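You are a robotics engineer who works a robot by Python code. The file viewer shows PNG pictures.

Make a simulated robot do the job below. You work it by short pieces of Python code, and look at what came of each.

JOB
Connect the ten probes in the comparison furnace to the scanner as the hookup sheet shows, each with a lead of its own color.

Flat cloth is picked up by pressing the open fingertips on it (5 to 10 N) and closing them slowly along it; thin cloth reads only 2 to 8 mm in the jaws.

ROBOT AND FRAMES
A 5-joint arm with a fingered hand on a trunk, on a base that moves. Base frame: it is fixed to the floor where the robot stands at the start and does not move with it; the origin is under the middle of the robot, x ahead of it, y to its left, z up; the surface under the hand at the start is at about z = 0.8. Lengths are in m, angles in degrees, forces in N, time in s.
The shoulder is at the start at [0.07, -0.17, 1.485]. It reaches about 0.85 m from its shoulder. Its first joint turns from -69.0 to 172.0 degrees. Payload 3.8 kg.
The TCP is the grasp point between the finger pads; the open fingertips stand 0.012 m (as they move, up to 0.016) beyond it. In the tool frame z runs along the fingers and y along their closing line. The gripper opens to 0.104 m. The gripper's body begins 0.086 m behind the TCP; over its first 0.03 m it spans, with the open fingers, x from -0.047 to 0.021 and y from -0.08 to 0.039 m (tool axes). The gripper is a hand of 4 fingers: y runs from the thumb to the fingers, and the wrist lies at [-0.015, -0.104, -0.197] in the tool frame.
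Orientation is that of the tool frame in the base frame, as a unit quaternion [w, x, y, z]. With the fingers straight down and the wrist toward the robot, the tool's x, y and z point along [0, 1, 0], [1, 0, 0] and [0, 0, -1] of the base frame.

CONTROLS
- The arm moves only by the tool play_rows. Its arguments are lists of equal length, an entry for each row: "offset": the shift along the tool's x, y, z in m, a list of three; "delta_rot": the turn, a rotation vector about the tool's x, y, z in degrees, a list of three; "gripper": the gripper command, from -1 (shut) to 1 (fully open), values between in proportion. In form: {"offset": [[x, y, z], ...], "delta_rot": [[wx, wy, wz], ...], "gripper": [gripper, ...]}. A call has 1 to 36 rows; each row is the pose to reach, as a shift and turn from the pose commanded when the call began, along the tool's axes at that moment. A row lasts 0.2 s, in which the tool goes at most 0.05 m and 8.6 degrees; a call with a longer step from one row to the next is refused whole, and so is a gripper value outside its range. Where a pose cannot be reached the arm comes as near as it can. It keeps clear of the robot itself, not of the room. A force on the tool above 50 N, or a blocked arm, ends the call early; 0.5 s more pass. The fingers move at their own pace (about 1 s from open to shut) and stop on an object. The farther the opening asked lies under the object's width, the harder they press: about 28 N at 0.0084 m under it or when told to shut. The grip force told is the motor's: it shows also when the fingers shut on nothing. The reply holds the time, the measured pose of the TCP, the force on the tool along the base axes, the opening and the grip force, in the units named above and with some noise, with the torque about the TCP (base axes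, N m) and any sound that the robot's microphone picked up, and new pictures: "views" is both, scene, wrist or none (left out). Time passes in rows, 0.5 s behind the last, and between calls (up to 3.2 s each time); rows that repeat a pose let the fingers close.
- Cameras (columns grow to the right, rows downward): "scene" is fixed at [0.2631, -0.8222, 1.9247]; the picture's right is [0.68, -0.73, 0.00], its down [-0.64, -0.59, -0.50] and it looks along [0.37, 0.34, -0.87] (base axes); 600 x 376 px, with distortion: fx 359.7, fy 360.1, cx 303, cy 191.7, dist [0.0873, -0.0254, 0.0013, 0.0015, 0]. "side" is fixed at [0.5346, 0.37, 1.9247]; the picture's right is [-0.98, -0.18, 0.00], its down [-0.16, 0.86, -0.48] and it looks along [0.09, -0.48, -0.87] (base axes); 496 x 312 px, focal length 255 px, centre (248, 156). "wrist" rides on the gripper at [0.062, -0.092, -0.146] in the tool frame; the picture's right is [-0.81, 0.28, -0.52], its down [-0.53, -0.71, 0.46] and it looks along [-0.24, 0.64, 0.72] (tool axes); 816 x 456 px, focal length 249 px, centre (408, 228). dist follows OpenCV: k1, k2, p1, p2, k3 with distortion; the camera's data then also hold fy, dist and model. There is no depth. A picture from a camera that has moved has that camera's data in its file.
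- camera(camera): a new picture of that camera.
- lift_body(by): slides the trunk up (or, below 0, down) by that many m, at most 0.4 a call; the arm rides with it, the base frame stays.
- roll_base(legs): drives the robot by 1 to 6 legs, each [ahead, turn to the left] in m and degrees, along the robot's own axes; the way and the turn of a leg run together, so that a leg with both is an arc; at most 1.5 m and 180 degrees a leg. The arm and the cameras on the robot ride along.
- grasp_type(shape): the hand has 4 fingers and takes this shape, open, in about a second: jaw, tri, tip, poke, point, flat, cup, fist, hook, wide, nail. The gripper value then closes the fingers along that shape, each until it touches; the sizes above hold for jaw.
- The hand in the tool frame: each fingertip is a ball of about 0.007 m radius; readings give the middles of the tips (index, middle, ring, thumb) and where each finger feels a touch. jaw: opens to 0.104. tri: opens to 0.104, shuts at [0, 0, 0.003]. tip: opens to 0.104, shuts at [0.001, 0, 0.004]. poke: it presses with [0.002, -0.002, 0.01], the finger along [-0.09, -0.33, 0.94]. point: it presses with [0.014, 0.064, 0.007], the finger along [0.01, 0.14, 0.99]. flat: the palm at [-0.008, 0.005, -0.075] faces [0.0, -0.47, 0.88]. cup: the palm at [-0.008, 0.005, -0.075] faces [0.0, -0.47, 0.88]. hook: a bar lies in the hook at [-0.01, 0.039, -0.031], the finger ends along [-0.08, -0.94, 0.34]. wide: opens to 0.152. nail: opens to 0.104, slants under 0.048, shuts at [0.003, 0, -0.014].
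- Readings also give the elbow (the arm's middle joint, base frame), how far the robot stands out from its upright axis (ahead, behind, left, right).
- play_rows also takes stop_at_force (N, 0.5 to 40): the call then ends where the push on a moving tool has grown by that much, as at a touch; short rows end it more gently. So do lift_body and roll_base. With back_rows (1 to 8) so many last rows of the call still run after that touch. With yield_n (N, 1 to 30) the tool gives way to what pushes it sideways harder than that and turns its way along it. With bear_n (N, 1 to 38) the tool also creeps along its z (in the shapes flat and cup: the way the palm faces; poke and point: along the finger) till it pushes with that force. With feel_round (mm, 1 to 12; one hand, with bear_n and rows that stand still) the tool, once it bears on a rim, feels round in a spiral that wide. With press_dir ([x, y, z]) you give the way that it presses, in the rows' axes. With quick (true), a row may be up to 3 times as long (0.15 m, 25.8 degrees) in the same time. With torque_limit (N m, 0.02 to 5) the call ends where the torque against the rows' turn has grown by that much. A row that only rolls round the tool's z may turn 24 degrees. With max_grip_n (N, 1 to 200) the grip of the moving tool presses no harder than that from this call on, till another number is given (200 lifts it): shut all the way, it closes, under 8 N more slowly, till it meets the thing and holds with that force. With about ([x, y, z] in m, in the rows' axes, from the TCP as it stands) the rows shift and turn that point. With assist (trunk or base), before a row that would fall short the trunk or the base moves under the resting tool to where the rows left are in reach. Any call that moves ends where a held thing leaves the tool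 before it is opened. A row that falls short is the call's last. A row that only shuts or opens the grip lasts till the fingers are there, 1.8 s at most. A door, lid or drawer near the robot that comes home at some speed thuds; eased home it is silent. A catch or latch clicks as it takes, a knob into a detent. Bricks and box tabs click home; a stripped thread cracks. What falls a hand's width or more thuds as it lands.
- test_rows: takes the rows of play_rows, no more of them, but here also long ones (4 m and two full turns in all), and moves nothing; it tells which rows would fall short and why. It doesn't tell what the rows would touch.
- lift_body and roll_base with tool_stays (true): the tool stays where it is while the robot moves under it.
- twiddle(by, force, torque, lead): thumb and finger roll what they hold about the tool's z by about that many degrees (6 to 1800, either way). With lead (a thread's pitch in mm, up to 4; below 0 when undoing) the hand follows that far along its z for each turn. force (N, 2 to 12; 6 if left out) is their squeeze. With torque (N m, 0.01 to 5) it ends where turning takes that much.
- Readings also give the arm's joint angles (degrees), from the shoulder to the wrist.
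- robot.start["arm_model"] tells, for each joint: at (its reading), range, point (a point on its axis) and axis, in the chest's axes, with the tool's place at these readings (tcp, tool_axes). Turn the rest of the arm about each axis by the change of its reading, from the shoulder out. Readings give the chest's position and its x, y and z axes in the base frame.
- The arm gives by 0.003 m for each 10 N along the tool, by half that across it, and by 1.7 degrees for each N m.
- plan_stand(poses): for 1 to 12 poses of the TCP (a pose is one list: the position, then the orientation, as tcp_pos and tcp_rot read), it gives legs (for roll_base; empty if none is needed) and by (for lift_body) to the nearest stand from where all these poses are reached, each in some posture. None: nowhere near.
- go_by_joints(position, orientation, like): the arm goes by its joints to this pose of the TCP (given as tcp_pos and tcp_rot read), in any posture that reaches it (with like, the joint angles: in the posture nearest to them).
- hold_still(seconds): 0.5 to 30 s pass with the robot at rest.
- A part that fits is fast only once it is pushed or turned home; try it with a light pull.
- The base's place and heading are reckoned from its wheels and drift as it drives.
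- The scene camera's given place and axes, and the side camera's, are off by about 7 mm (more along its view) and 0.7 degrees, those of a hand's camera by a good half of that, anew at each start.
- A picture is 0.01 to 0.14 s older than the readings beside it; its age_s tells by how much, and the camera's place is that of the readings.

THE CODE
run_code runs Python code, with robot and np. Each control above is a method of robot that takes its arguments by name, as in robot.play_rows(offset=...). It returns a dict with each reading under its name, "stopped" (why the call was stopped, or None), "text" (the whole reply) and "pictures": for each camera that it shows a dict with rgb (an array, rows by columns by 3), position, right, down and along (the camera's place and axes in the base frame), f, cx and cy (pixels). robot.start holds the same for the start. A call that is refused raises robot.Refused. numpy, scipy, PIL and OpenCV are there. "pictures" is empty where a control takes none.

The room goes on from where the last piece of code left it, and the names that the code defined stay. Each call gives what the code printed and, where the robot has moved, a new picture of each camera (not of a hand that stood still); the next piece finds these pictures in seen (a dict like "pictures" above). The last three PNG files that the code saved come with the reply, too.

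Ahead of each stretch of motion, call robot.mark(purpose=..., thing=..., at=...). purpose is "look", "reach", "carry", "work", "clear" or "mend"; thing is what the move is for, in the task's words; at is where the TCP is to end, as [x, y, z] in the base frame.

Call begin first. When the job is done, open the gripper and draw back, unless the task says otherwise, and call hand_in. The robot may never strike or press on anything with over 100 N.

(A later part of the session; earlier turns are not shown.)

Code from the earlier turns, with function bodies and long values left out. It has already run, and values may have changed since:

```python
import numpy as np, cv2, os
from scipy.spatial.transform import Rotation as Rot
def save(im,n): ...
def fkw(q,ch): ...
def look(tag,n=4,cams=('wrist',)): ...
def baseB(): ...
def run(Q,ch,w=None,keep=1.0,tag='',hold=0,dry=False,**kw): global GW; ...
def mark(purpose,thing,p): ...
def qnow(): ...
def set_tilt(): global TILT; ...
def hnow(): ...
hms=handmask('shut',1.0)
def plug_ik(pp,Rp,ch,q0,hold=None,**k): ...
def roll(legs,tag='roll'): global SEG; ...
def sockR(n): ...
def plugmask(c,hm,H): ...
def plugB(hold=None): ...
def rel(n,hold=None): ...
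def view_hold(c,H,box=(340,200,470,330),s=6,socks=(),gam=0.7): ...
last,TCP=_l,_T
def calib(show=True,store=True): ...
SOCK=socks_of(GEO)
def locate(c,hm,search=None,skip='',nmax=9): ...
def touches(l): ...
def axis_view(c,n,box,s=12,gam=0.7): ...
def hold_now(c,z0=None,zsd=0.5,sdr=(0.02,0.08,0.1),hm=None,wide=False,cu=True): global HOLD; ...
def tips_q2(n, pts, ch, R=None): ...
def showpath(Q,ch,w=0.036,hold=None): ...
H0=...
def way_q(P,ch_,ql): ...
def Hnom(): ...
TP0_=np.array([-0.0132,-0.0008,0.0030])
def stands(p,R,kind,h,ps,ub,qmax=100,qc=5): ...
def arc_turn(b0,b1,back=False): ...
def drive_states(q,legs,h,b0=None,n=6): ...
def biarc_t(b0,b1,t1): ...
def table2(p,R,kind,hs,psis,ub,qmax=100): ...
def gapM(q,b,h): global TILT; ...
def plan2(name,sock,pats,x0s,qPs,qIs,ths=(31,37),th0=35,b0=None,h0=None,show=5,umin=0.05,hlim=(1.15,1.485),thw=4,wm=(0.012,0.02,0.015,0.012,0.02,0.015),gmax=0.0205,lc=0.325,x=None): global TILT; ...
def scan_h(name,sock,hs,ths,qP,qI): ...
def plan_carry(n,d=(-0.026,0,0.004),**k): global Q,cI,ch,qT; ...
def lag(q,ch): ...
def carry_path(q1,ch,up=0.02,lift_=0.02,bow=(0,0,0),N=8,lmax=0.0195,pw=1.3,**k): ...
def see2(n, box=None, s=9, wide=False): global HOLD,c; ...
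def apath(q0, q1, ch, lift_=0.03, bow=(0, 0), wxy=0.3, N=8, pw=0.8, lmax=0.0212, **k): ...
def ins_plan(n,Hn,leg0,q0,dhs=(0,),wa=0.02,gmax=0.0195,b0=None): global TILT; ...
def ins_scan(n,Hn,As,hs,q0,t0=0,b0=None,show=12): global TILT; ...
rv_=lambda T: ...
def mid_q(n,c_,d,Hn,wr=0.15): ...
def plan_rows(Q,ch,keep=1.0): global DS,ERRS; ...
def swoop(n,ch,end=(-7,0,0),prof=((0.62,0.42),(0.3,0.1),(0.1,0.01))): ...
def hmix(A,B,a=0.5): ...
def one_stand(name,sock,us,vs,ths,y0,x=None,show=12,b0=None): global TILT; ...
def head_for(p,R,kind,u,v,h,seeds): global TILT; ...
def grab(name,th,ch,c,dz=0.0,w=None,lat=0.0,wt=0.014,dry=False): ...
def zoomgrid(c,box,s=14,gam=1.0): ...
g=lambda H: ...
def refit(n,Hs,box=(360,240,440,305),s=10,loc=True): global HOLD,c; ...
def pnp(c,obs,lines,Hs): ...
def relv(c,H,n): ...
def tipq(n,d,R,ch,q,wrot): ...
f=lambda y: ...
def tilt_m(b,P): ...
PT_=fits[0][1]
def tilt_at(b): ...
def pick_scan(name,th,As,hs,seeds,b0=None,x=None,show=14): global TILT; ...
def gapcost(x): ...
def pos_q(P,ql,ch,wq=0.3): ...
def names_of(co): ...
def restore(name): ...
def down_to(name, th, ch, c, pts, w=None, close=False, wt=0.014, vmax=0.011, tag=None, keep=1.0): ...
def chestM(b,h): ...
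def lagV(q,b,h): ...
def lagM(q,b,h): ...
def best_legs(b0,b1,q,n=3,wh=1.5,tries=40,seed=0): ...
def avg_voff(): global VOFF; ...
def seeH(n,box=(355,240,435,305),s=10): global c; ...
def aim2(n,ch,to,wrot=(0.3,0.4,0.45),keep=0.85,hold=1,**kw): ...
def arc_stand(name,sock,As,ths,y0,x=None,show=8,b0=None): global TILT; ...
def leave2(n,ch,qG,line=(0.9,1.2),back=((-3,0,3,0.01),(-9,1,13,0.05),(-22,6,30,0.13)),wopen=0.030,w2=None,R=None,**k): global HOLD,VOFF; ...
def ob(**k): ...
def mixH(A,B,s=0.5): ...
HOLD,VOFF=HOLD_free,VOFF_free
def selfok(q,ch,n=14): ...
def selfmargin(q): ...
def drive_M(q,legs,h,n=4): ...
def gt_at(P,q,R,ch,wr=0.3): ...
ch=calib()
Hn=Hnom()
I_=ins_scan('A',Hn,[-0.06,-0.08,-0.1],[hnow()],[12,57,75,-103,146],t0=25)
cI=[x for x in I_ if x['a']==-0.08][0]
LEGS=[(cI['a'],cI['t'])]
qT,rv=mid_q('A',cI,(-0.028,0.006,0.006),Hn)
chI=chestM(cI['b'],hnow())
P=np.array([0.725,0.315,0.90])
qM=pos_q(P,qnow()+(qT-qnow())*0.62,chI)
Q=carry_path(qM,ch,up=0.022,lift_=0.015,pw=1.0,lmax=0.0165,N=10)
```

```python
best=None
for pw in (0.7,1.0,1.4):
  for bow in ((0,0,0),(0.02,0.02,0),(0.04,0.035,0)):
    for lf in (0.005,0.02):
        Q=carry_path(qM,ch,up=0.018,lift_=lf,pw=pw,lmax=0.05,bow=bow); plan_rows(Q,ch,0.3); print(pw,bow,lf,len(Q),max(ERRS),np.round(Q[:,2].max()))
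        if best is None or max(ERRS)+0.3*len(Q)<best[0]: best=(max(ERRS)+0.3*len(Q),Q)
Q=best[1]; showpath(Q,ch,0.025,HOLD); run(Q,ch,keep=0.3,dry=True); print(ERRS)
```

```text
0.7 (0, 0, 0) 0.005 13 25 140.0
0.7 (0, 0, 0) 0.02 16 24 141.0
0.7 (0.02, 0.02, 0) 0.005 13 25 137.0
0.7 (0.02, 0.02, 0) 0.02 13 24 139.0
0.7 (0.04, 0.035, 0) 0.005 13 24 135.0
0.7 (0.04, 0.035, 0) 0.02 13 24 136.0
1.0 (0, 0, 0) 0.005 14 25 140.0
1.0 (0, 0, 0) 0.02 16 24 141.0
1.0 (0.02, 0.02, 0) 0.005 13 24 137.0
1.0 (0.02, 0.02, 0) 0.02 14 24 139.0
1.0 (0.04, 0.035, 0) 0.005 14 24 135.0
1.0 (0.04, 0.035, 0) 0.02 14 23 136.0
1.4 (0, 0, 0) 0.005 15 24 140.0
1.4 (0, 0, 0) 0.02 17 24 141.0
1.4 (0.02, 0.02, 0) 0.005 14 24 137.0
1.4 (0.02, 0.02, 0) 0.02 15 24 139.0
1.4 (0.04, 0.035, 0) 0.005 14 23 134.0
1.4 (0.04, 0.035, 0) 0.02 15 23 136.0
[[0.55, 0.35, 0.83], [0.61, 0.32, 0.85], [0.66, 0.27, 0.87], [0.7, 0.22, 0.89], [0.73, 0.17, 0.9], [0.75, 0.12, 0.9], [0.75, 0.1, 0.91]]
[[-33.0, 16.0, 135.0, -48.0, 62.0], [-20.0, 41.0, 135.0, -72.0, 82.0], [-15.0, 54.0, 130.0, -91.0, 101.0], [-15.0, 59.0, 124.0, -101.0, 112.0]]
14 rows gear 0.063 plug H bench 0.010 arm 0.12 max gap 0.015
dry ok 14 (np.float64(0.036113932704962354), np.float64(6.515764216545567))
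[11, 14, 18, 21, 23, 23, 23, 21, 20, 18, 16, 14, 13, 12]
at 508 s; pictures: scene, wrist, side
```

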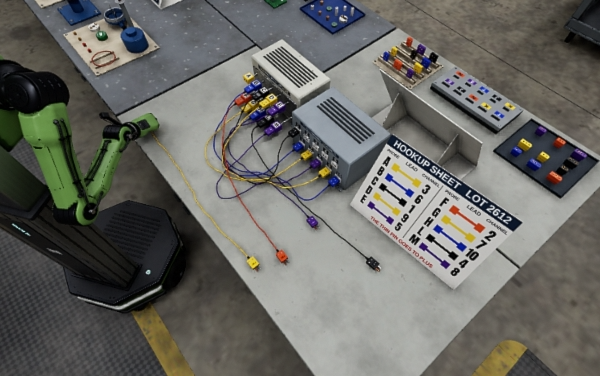

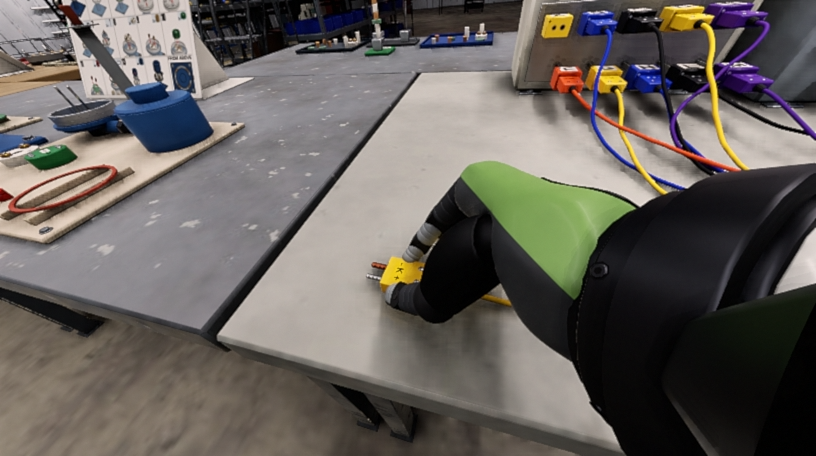

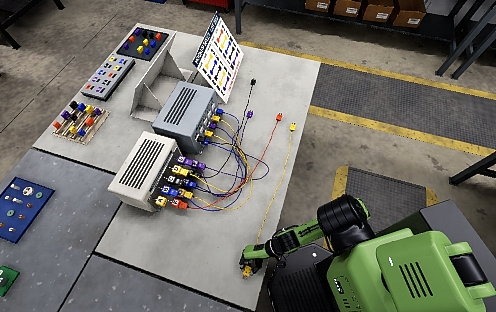

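```python
best=None
for pw in (1.0,1.4):
  for bow in ((0,0,0),(0.02,0.02,0)):
    for lm in (0.0185,0.0195):
        Q=carry_path(qM,ch,up=0.022,lift_=0.02,pw=pw,lmax=lm,bow=bow); plan_rows(Q,ch,0.3); print(pw,bow,lm,len(Q),max(ERRS))
        if best is None or max(ERRS)+0.3*len(Q)<best[0]: best=(max(ERRS)+0.3*len(Q),Q)
Q=best[1]; showpath(Q,ch,0.025,HOLD); run(Q,ch,keep=0.3,dry=True); print(ERRS)
if max(ERRS)<=22:
    mark('carry','yellow lead, plug for probe A',fkw(qT,chI)[2]); r=run(Q,ch,keep=0.3,tag='carry A')
    if r and not r['stopped']: roll(LEGS)
```

```text
1.0 (0, 0, 0) 0.0185 19 24
1.0 (0, 0, 0) 0.0195 19 24
1.0 (0.02, 0.02, 0) 0.0185 15 21
1.0 (0.02, 0.02, 0) 0.0195 14 22
1.4 (0, 0, 0) 0.0185 20 24
1.4 (0, 0, 0) 0.0195 20 24
1.4 (0.02, 0.02, 0) 0.0185 16 21
1.4 (0.02, 0.02, 0) 0.0195 15 22
[[0.54, 0.34, 0.83], [0.6, 0.3, 0.85], [0.65, 0.25, 0.88], [0.69, 0.21, 0.89], [0.7, 0.19, 0.9], [0.73, 0.14, 0.9], [0.75, 0.11, 0.91]]
[[-34.0, 17.0, 136.0, -49.0, 61.0], [-26.0, 48.0, 138.0, -72.0, 81.0], [-18.0, 54.0, 134.0, -90.0, 96.0], [-15.0, 59.0, 125.0, -100.0, 111.0]]
15 rows gear 0.063 plug H bench 0.010 arm 0.14 max gap 0.015
dry ok 15 (np.float64(0.03867371037417131), np.float64(6.758184445549739))
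[11, 14, 18, 21, 21, 21, 21, 21, 21, 20, 18, 16, 14, 13, 12]
[carry A] 15 rows; miss mm [-2.1  0.8 -2.6] deg [0.18 0.18 0.26]
tcpB [0.7481 0.1    0.9033] q [ -15.3   59.1  124.6 -101.3  112. ] F [ 0.287  -0.6691  0.6   ] w 0.019 ff 12.7 base [ 0.125  0.3   34.57 ] tilt [ 1.23 -0.55] stop None
['touch: [[0.0011, 0.0121, 0.0039], -, -, [0.0011, -0.0139, 0.0037]]']
tcpB [0.7225 0.3071 0.9088] q [ -14.2   59.1  125.9 -103.5  110.6] F [ 0.8548  0.4115 -0.6   ] w 0.0188 ff 12.3 base [ 0.073  0.242 58.67 ] tilt [ 1.74 -0.74] stop None
at 514 s; pictures: scene, wrist, side
```

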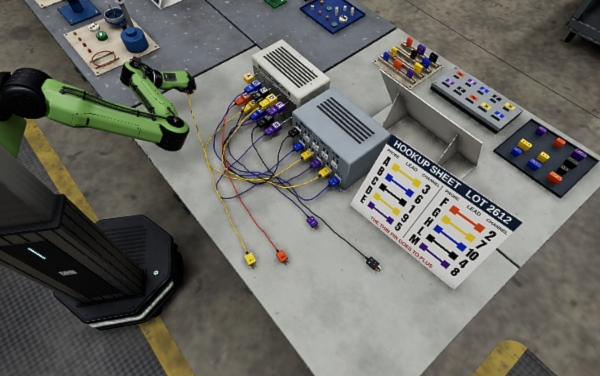

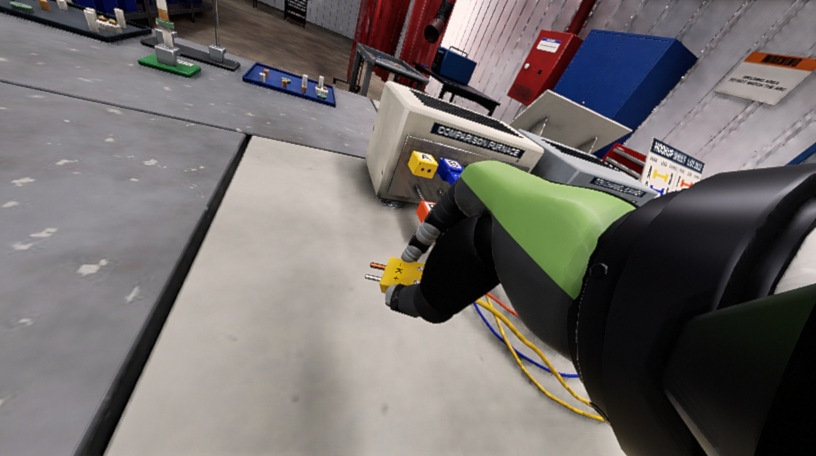

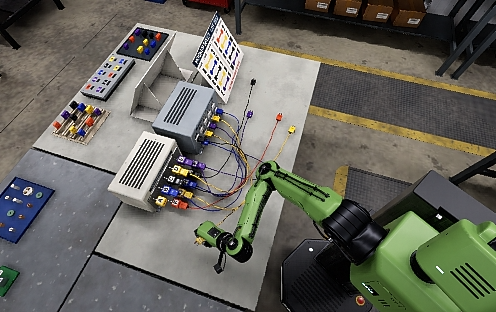

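```python
c=look('mid A',8); FORCE=['A','B']; locate(c,plugmask(c,hms,HOLD)); FORCE=[]; set_tilt()
hold_now(c); print(Rot.from_matrix(H0[1].T@HOLD[1]).as_rotvec(degrees=True).round(1))
save(view_hold(c,HOLD,box=(355,240,440,310),s=10),'a.png'); save(zoomgrid(c,(355,245,430,305),s=18,gam=1.3),'b.png')
```

```text
located: shift [0.2 5.5 0.4] view [ 0.   0.  -0.   0.   0.1  0. ] px {'A': 0.01, 'B': 0.15}
GT in plug [-15.52  -1.16   3.5 ] z by touch [3.7] turn from flat [ 0.5 -3.9  1.8] cu [-0.27  4.6 ] rms 0.042 tips moved [0.01 1.89 2.51]
[ 0.5 -3.9  1.8]
at 515 s; pictures: a.png, b.png
```

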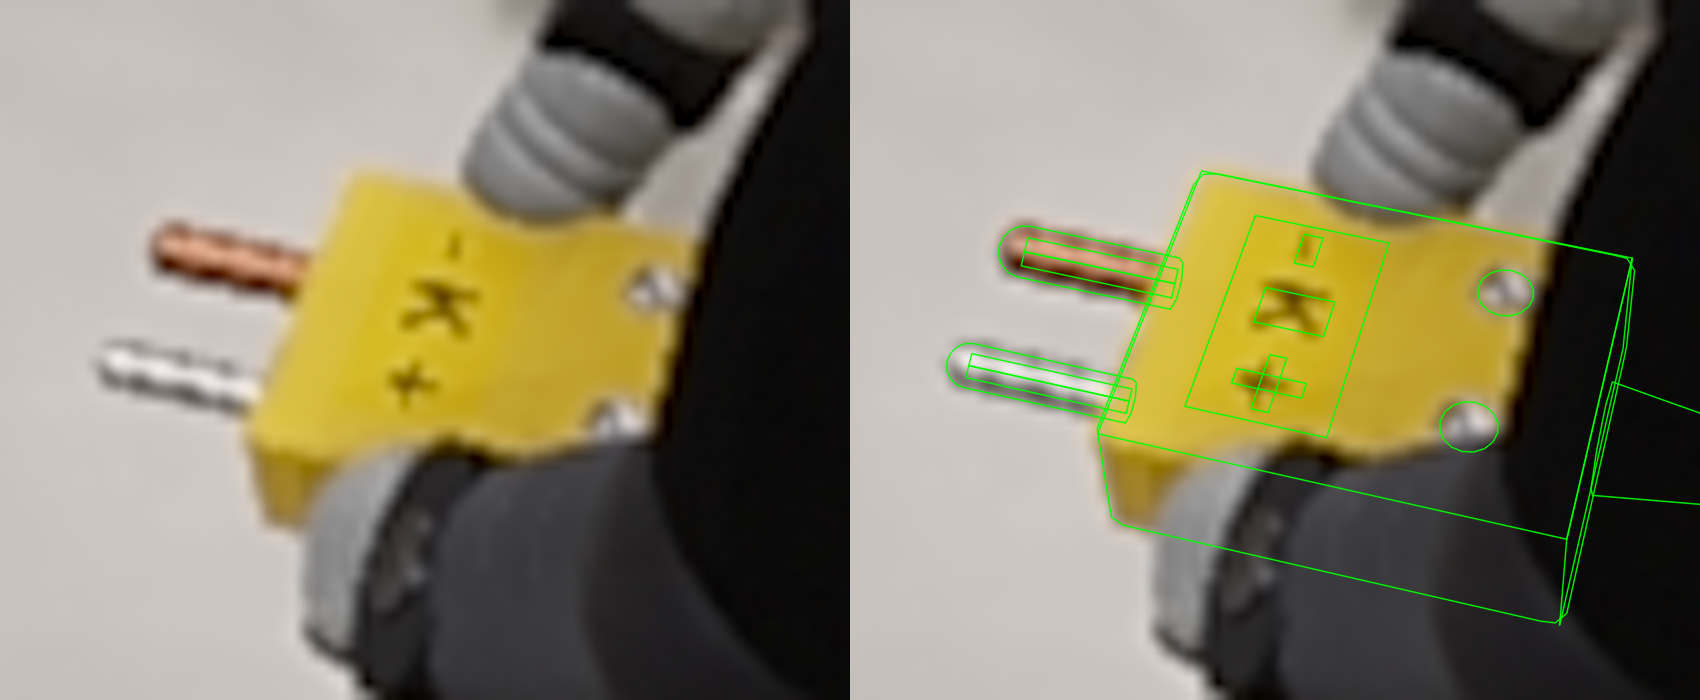

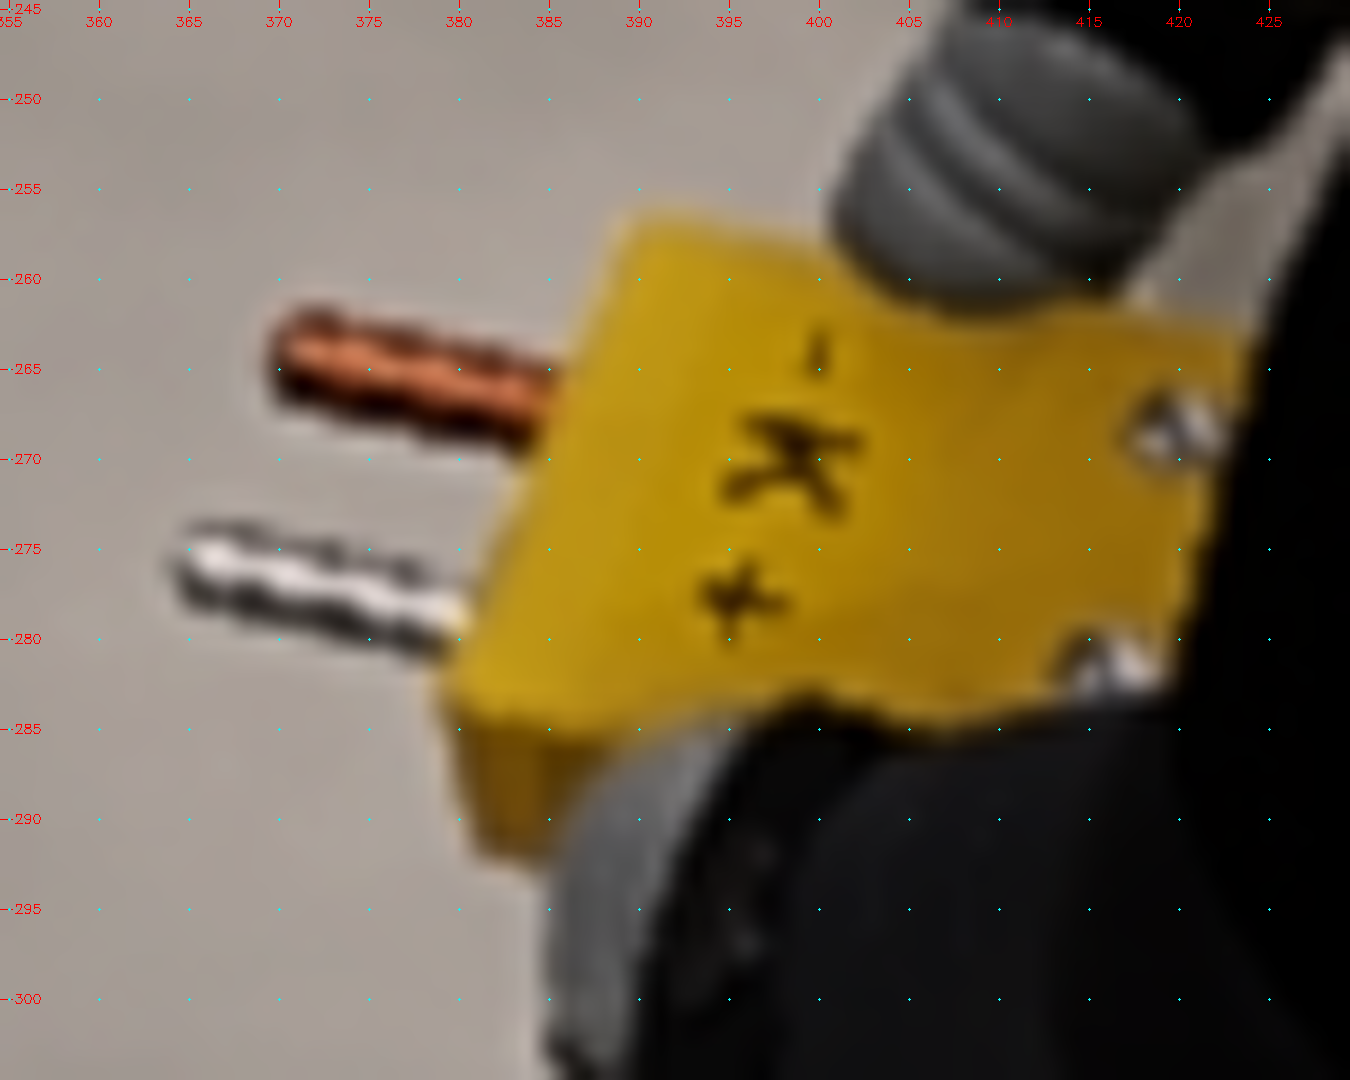

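```python
HOLD_free=H0; Hf=HOLD
obs=ob(far=(389.2,256.1,0.5),near=(378.9,283.7,0.4),bot=(380.9,292.0,0.5),minus=(400.05,264.3,0.3),plus=(395.5,277.8,0.3),s1=(419.9,268.4,0.35),s2=(416.0,282.0,0.45),cu=(369.4,264.1,0.35),ag=(364.05,275.8,0.35))
lines=[(-0.0056,(371.7,264.4)),(-0.0056,(383.9,267.2)),(0.0056,(366.4,276.0)),(0.0056,(378.4,278.8))]
Hp=pnp(c,obs,lines,HOLD); ch=calib()
for H in (Hf,Hp):
    q,e,rv=plug_ik(SOCK['A']-[0.0145,0,0],sockR('A'),ch,cI['q'],H,wrot=(0.012,0.025,0.025)); print(q.round(),rv.round(1),round(lag(q,ch)*1000))
HOLD=mixH(Hf,Hp,0.7); _=ins_scan('A',HOLD,[0.0],[hnow()],cI['q']); print(baseB(),tilt_m(baseB(),PT_))
```

```text
turn from free [-1.6 -2.7  1.4] sd [0.9 0.7 0.4] res [ 0.2  0.3 -0.4 -1.1 -0.4 -0.7 -0.3 -0.   1.3  0.4 -0.6 -0.  -0.3  0.4  0.1 -0.2  0.4 -0.1  0.3 -0.9  1.   0.1 -0.3] fingertips in plug [[-15.3, -17.8, 3.9], [-14.0, 17.6, 4.2]]
calib dp [ 1.9  1.  -1.1] dr [0.1 0.1 0. ] err 20.1 bias [-2.1  2.4  6.9 -5.9  2.3]
[  16.   54.   78. -106.  140.] [1.4 0.1 0.2] 9
[  15.   54.   78. -106.  141.] [-0.4 -0.  -0. ] 9
0.453 a 0.000 t 0.8 h 1.240 b [ 0.072  0.242 59.817] q [  16.   55.   75. -104.  140.] k [ 0.9  1.3 -0.4] ax [-0.8 -0.2 -0.5] s 0.18 gap 9 qc 1.8 tot 1.8
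[ 0.0721  0.2418 59.0635] [1.7842 0.2919]
at 515 s; pictures: scene, wrist, side
```

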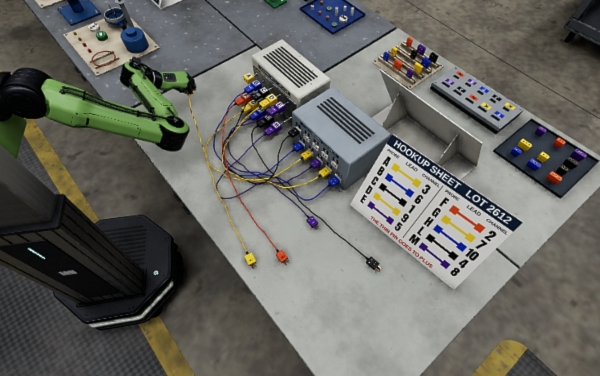

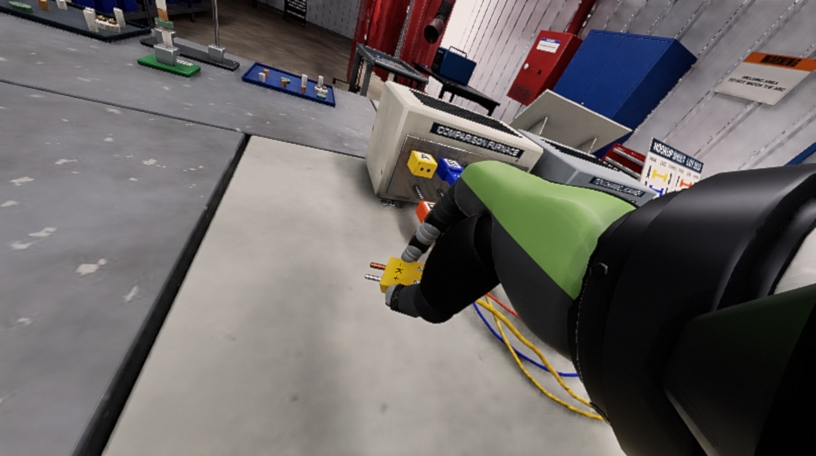

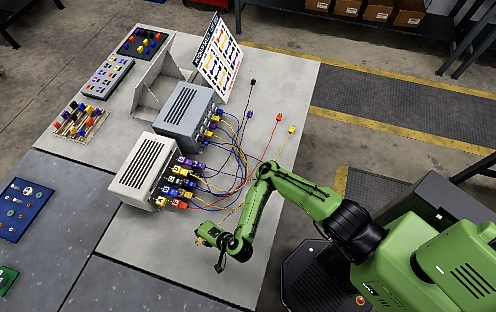

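```python
cI['q']=q; qT,e,rv=plug_ik(SOCK['A']+[-0.0145-0.015,0.002,0.003],sockR('A'),ch,q,HOLD,wrot=(0.012,0.025,0.025)); print(qT.round(),rv.round(1))
Q=carry_path(qT,ch,up=0.004,lift_=0.008,pw=1.0,bow=(-0.004,0.0,0),vmax=0.03,ramp=3); showpath(Q,ch,0.02,HOLD); run(Q,ch,keep=0.3,dry=True); print(ERRS)
if max(ERRS)<=22:
    mark('carry','yellow lead, plug for probe A',fkw(qT,ch)[2]); r=run(Q,ch,keep=0.3,tag='line up A',hold=1,max_grip_n=14); seeH('A',box=(335,235,430,305),s=9)
```

```text
[  13.   54.   82. -109.  142.] [-0.8 -0.1 -0.1]
[[0.73, 0.3, 0.91], [0.76, 0.29, 0.92], [0.79, 0.27, 0.92], [0.82, 0.25, 0.92], [0.85, 0.24, 0.92], [0.87, 0.22, 0.91]]
[[-13.0, 59.0, 124.0, -105.0, 113.0], [-4.0, 57.0, 111.0, -112.0, 124.0], [8.0, 55.0, 91.0, -112.0, 137.0]]
13 rows gear 0.007 fu bench 0.089 arm 0.16 max gap 0.013
dry ok 13 (np.float64(0.022668521730867103), np.float64(6.431915938649148))
[20, 19, 18, 17, 15, 13, 11, 8, 8, 8, 7, 8, 8]
[line up A] 14 rows; miss mm [-3.4  3.8  5.2] deg [ 0.01 -0.23  0.47]
tcpB [0.8698 0.2252 0.9179] q [  13.2   54.5   84.  -110.6  141.8] F [-0.4822 -0.1658  0.    ] w 0.0203 ff 6.2 base [ 0.072  0.242 58.963] tilt [ 1.73 -0.74] stop None
['touch: [[0.0001, 0.0119, 0.004], -, -, [0.0012, -0.0144, 0.0032]]']
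located: shift [ 1.3 -1.6  0.3] view [-0.3 -0.5 -0.  -0.2  0.2 -0.3] px {'A': 0.09, 'B': 0.39, 'C': 0.12, 'D': 0.23}
voff [-0.3 -0.6  0. ]
pin tips from A: mm [-18.34   3.94   8.51] roll,pitch,yaw [-0.8 -0.3  0.6]
at 519 s; pictures: scene, wrist, side, a.png, b.png
```

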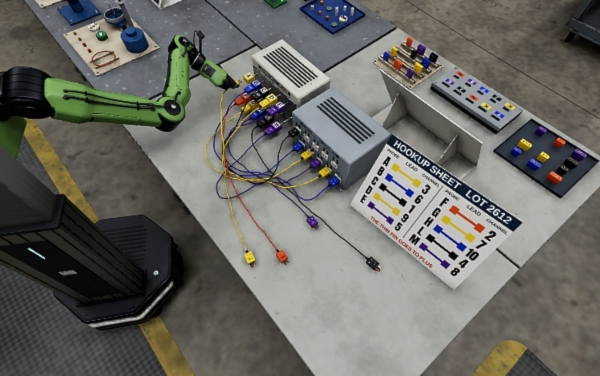

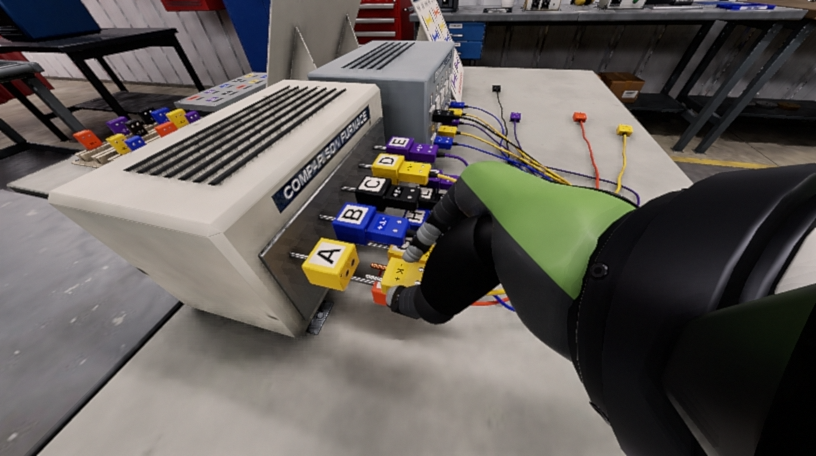

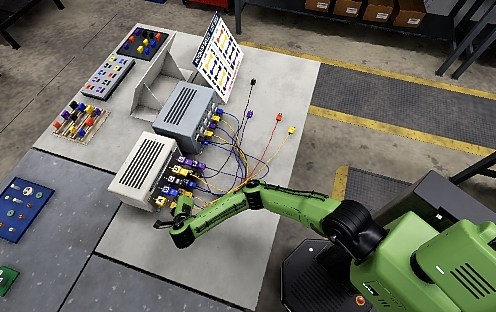

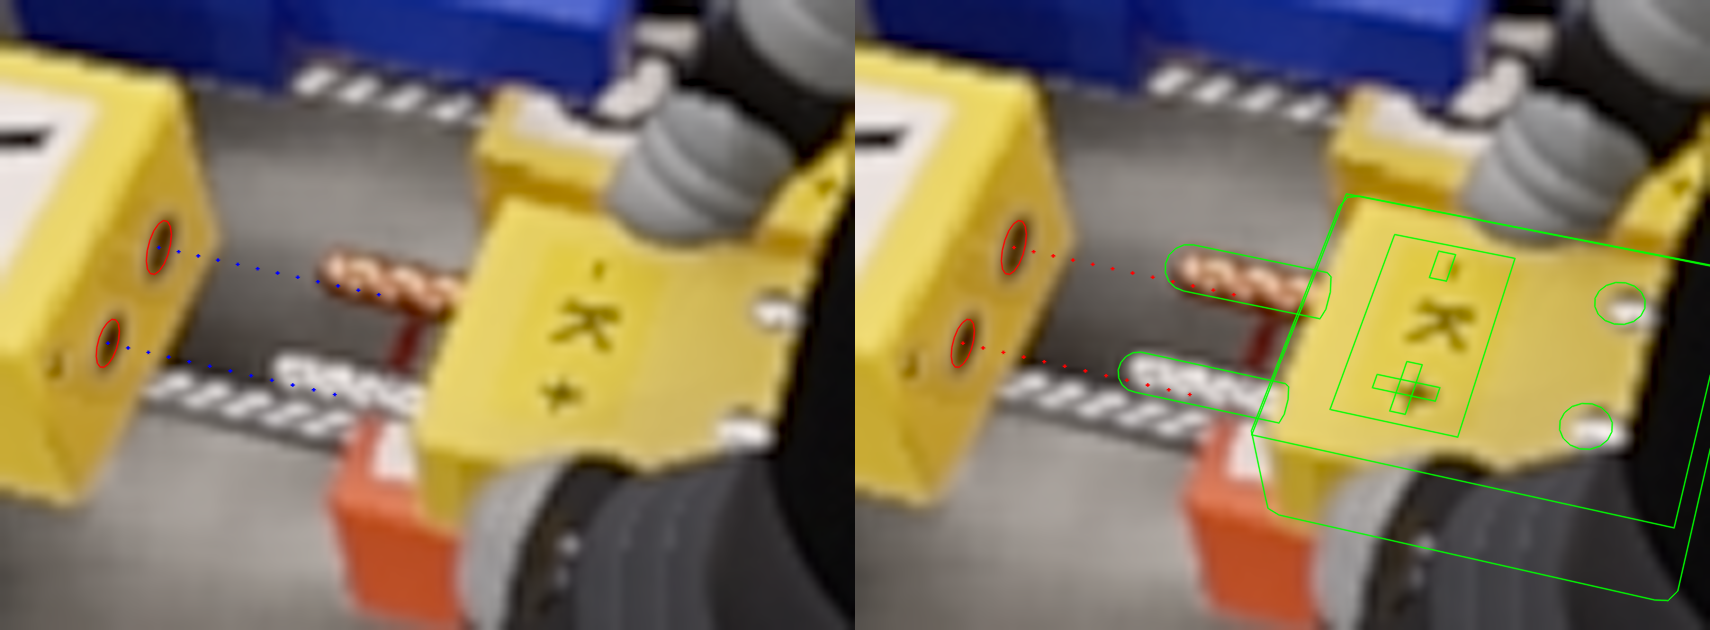

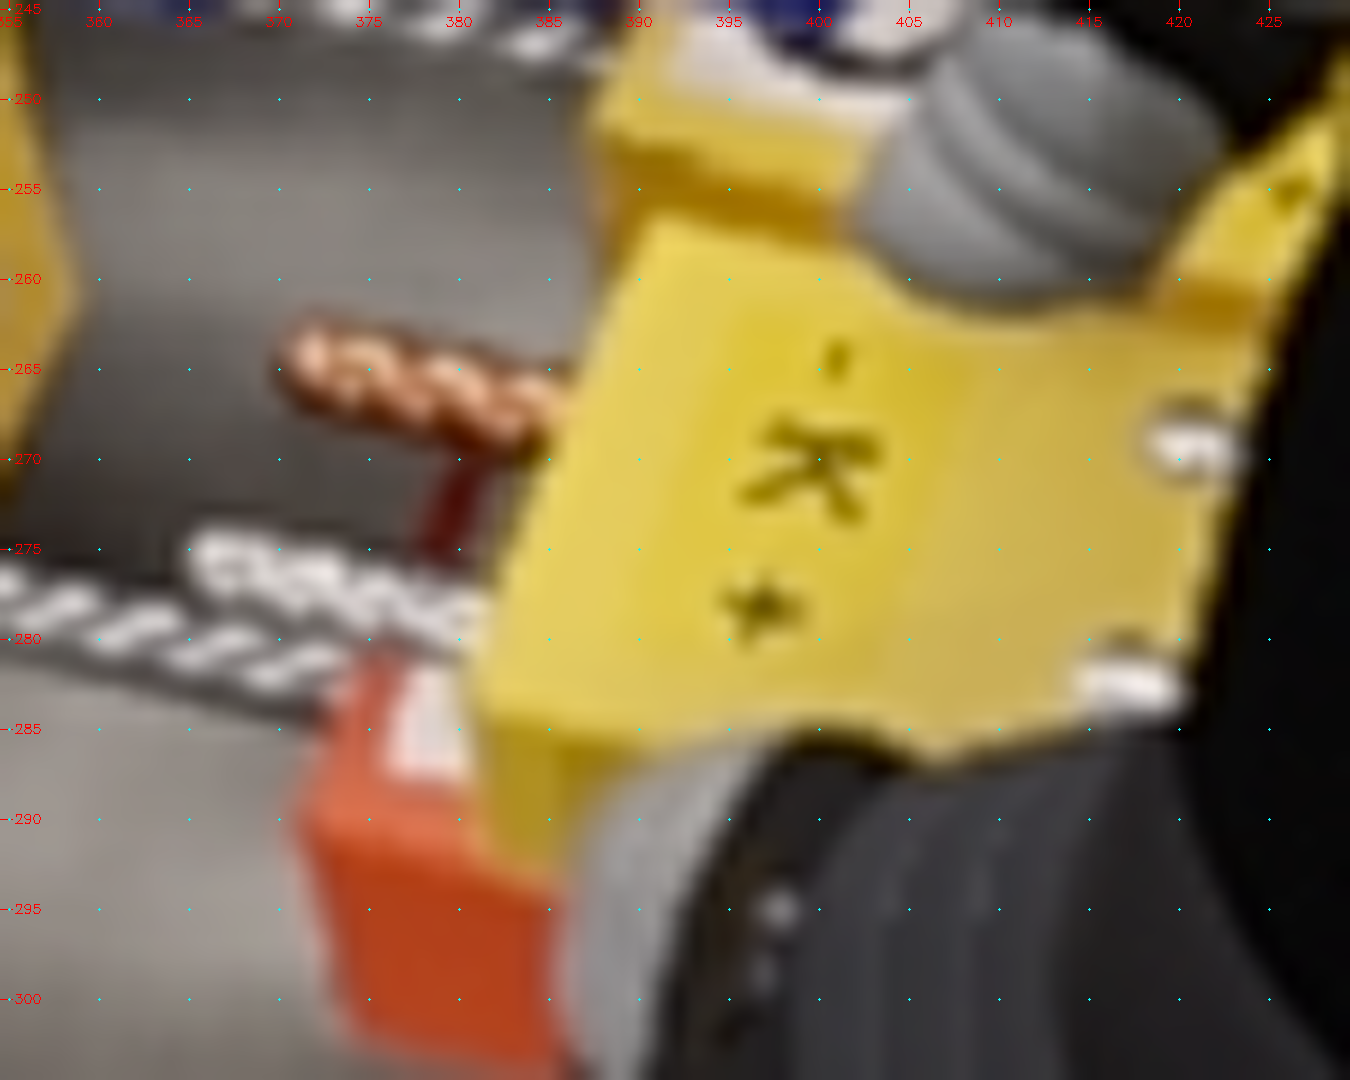

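```python
HOLD_free=HOLD
obs=ob(far=(390.7,256.3,0.4),near=(380.6,284.05,0.4),bot=(382.0,292.9,0.7),minus=(401.0,264.5,0.3),plus=(396.7,278.4,0.3),s1=(420.7,269.05,0.35),s2=(417.2,282.55,0.45),cu=(369.7,264.1,0.35),ag=(364.7,275.8,0.4))
lines=[(-0.0056,(372.3,264.5)),(-0.0056,(384.5,267.4)),(0.0056,(367.0,276.05)),(0.0056,(379.5,278.9))]
Hp=pnp(c,obs,lines,HOLD); relv(c,HOLD,'A'); relv(c,Hp,'A')
T=touches(c['rd']); print(((T-Hp[0])@Hp[1]*1000).round(1),TP0_*1000)
```

```text
turn from free [-0.6 -1.4  0.5] sd [0.9 0.8 0.5] res [-1.4  0.4 -1.6 -1.2 -0.8 -1.5  0.   0.6  1.4 -0.2  0.4 -0.1  0.1  0.5  0.7 -0.2  0.4  0.   0.  -1.2  1.   0.7  0.2] fingertips in plug [[-15.6, -17.6, 3.0], [-14.5, 17.7, 3.3]]
  tips [-18.34   3.83   8.37] rpy [-0.8 -0.3  0.6] pinch [-48.6   3.7  11.3]
  tips [-18.91   4.08   9.04] rpy [-1.5 -1.7  1.1] pinch [-48.6   3.7  11.3]
[[-15.2 -13.3   2.6]
 [-14.   13.    3.4]] [-14.8707   1.0844   3.9873]
at 519 s; pictures: none, as the robot has not moved
```

```python
HOLD=mixH(HOLD,Hp,0.7); avg_voff(); rel('A'); ch=calib()
Q=swoop('A',ch,end=(-4,0.85,1.3),prof=((0.62,0.45),(0.3,0.12),(0.1,0.02))); print(len(Q))
mark('work','yellow lead, plug into probe A',fkw(Q[-1],ch)[2]); r=run(Q,ch,keep=0.85,tag='aim A',hold=1); seeH('A',box=(345,240,430,305))
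```

```text
pin tips from A: mm [-18.74   4.12   8.99] roll,pitch,yaw [-1.3 -1.3  1. ]
calib dp [ 4.1 -2.1 -4.4] dr [ 0.1  0.1 -0.3] err 0.9 bias [-3.2  0.5  9.7 -7.7  2.6]
end [  16.   54.   78. -107.  140.] [-0. -0. -0.]
4
[aim A] 5 rows; miss mm [-1.5  0.   0.4] deg [ 0.01 -0.16  0.05]
tcpB [0.8834 0.2207 0.9113] q [  16.3   53.9   78.6 -107.8  140.2] F [ 0.6909 -0.6105 -0.7   ] w 0.0203 ff 6.3 base [ 0.072  0.236 59.235] tilt [ 1.73 -0.74] stop None
['touch: [[-0.0002, 0.012, 0.0037], -, -, [0.0009, -0.0146, 0.0032]]']
located: shift [ 0.7 -0.1 -0. ] view [ 0.5 -0.1  0.4 -0.6 -0.5  0.3] px {'A': 0.04, 'B': 0.54, 'C': 0.17, 'D': 0.28}
voff [ 0.6 -0.   0.4]
pin tips from A: mm [-3.86  1.16  1.95] roll,pitch,yaw [ 0.  -0.2  0. ]
at 520 s; pictures: scene, wrist, side, a.png, b.png
```

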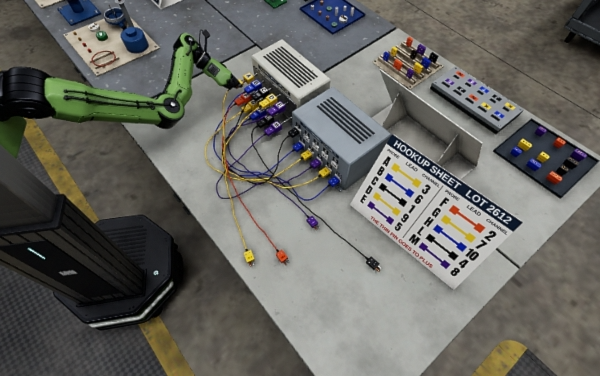

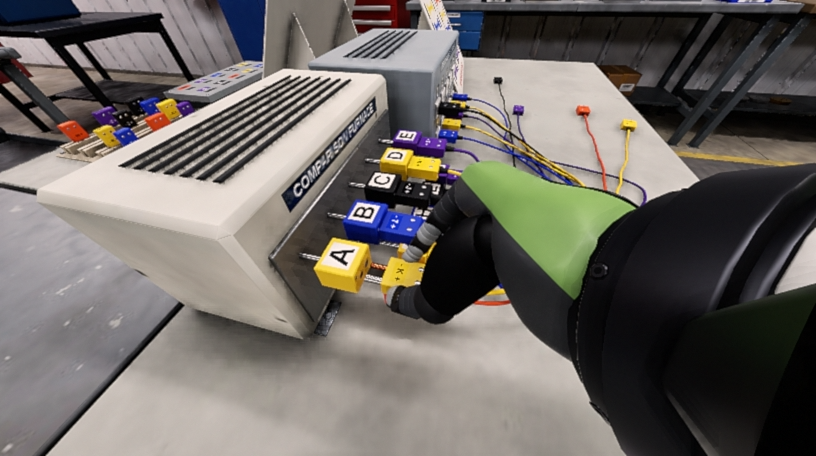

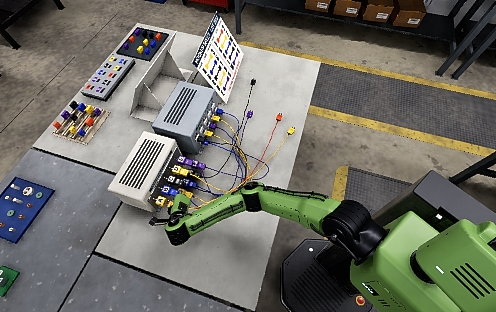

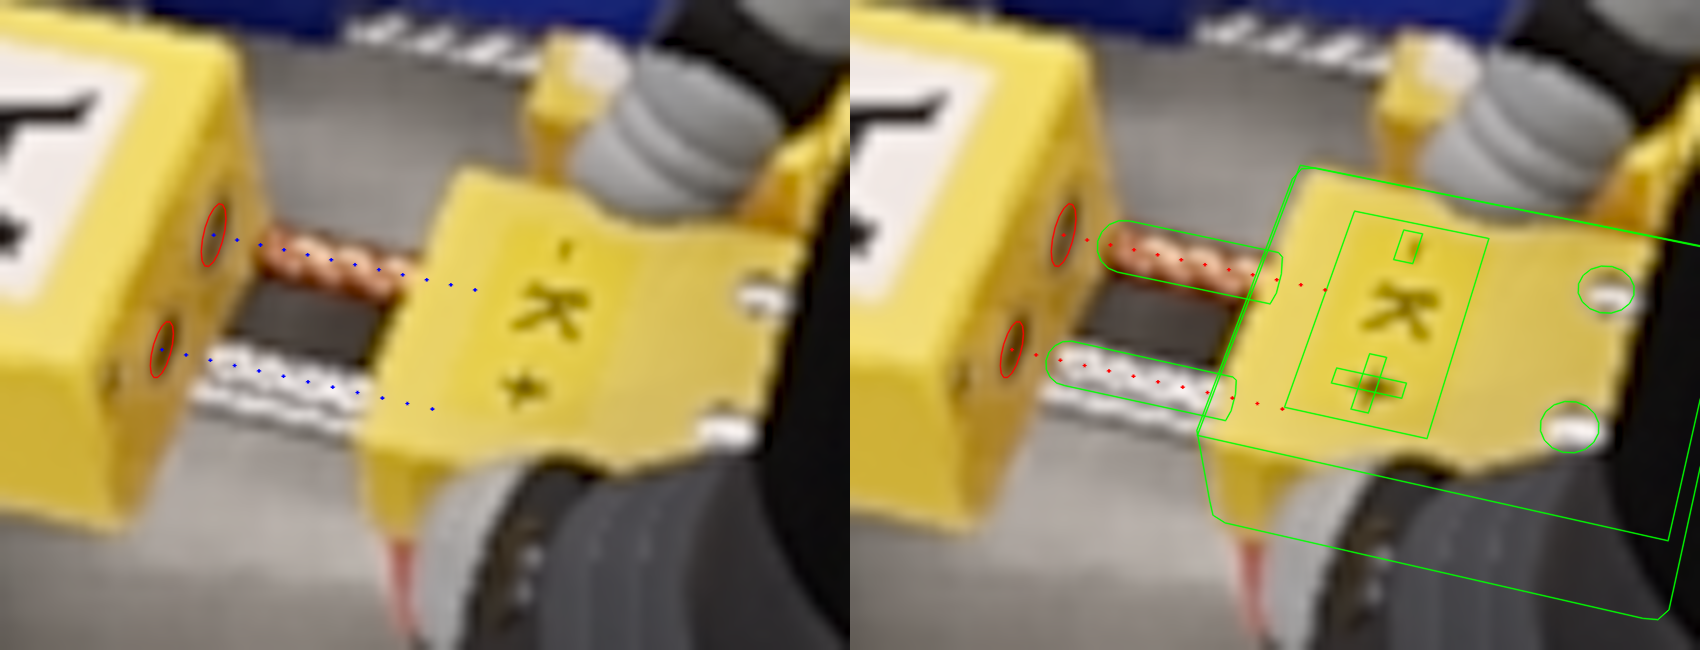

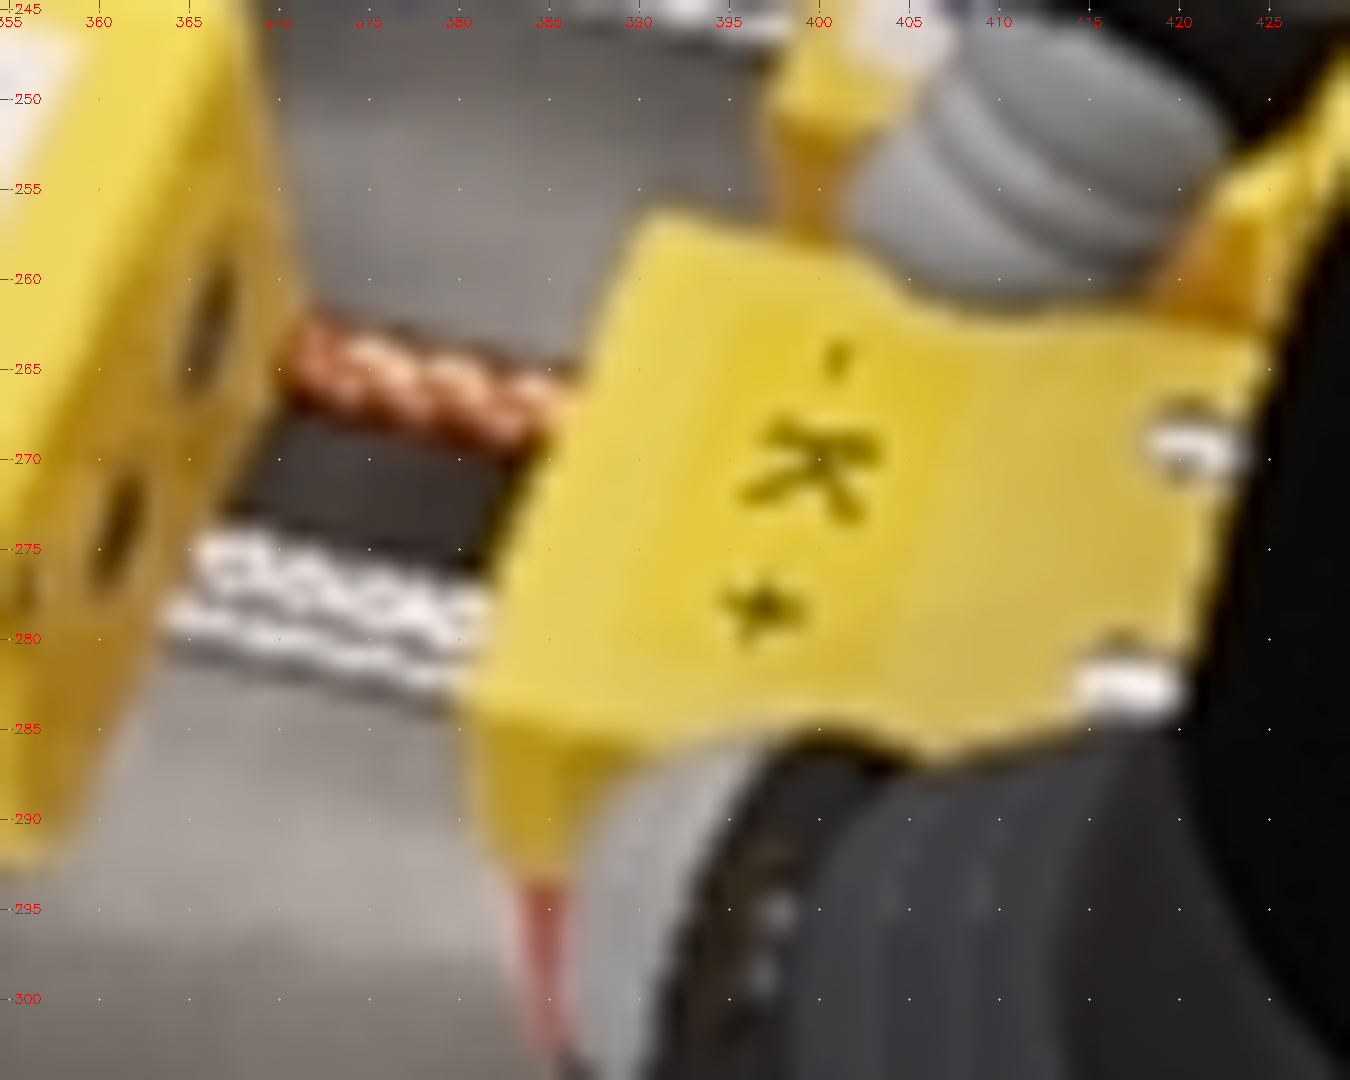

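```python
ch=calib(); HOLD_free=HOLD; VOFF_free=VOFF.copy(); Rk=plugB()[1]
Q=tips_q2('A',[(-2,0.95,1.4),(0,0.9,1.3),(2,0.9,1.3),(4.2,0.9,1.3)],ch,R=Rk); r=run(Q,ch,tag='feed A',hold=1,keep=1.0)
c=look('at A',8); locate(c,plugmask(c,hms,HOLD),nmax=8); relv(c,HOLD,'A'); save(axis_view(c,'A',(345,240,430,305),10),'a.png'); print(last['text'].split('\n')[3:5])
```

```text
calib dp [ 4.7 -2.7 -4.1] dr [ 0.1  0.3 -0.3] err 1.7 bias [-3.6  0.4 10.  -7.9  2.9]
[feed A] 5 rows; miss mm [-1.  -0.2  1.2] deg [-0.14 -0.05  0.02]
tcpB [0.8912 0.22   0.9119] q [  17.4   53.8   76.8 -106.3  139.7] F [-0.4814 -0.168  -0.2   ] w 0.0199 ff 6.6 base [ 0.073  0.236 59.231] tilt [ 1.72 -0.74] stop None
['touch: [[0.0, 0.0115, 0.004], -, -, [-0.0002, -0.013, 0.003]]']
located: shift [0. 0. 0.] view [ 0.   0.1 -0.2  0.4  0.   0.1] px {'A': 0.09, 'B': 0.65, 'C': 0.26, 'D': 0.31}
  tips [2.52 1.06 1.93] rpy [ 0.5 -0.2  0.2] pinch [-27.5   1.    4.6]
['wrist_force: [-0.5, -0.1, -0.2]', 'ft_torque: [0.0, -0.01, -0.03]']
at 522 s; pictures: scene, wrist, side, a.png
```

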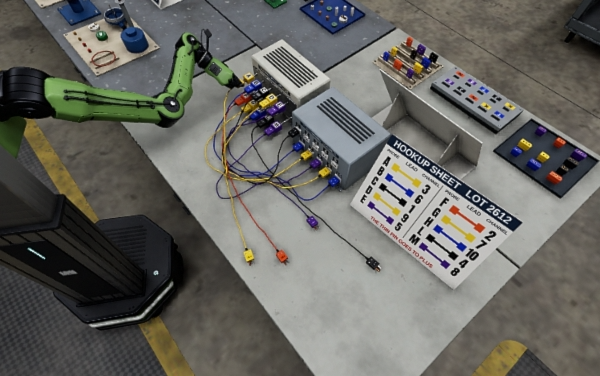

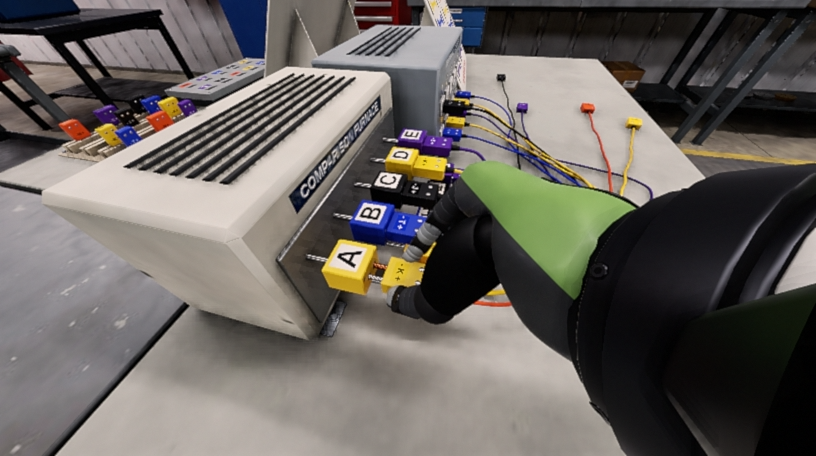

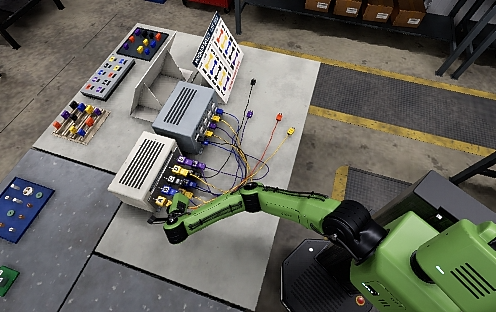

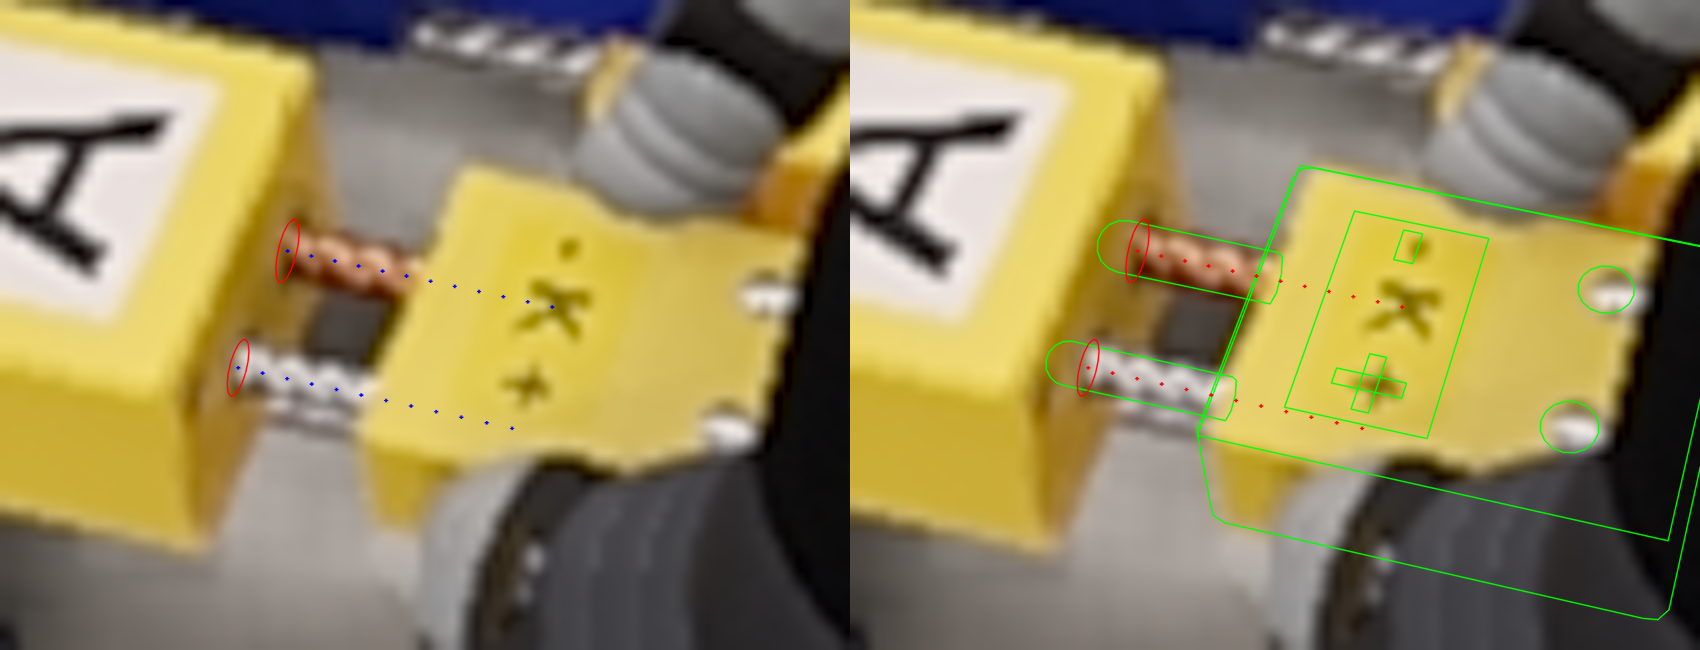

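```python
HOLD,VOFF=HOLD_free,VOFF_free
us=np.r_[6,np.linspace(8.5,23.5,6),24.8]
Q=tips_q2('A',[(u,0.9+1.7*np.clip((u-5)/19.3,0,1),1.3) for u in us],ch,R=Rk); r=run(Q,ch,tag='home A',keep=1.0,max_grip_n=200)
c=look('at A',8); save(zoomgrid(c,(345,235,440,310),s=12,gam=1.0),'a.png'); print(last['text'].split('\n')[3:5])
```

```text
[home A] 8 rows; miss mm [-8.  -4.3  7.2] deg [-0.92  0.37 -1.07]
tcpB [0.9048 0.2171 0.9178] q [  21.4   53.9   70.9 -103.1  137.6] F [-14.8511   3.6845  11.6   ] w 0.0143 ff 28.5 base [ 0.073  0.236 59.237] tilt [ 1.44 -0.66] stop None
['touch: [[-0.0024, 0.0101, 0.0085], -, -, [-0.0081, -0.0133, 0.0021]]']
['wrist_force: [-14.2, 5.7, 11.6]', 'ft_torque: [-0.23, 0.01, -0.11]']
at 524 s; pictures: scene, wrist, side, a.png
```

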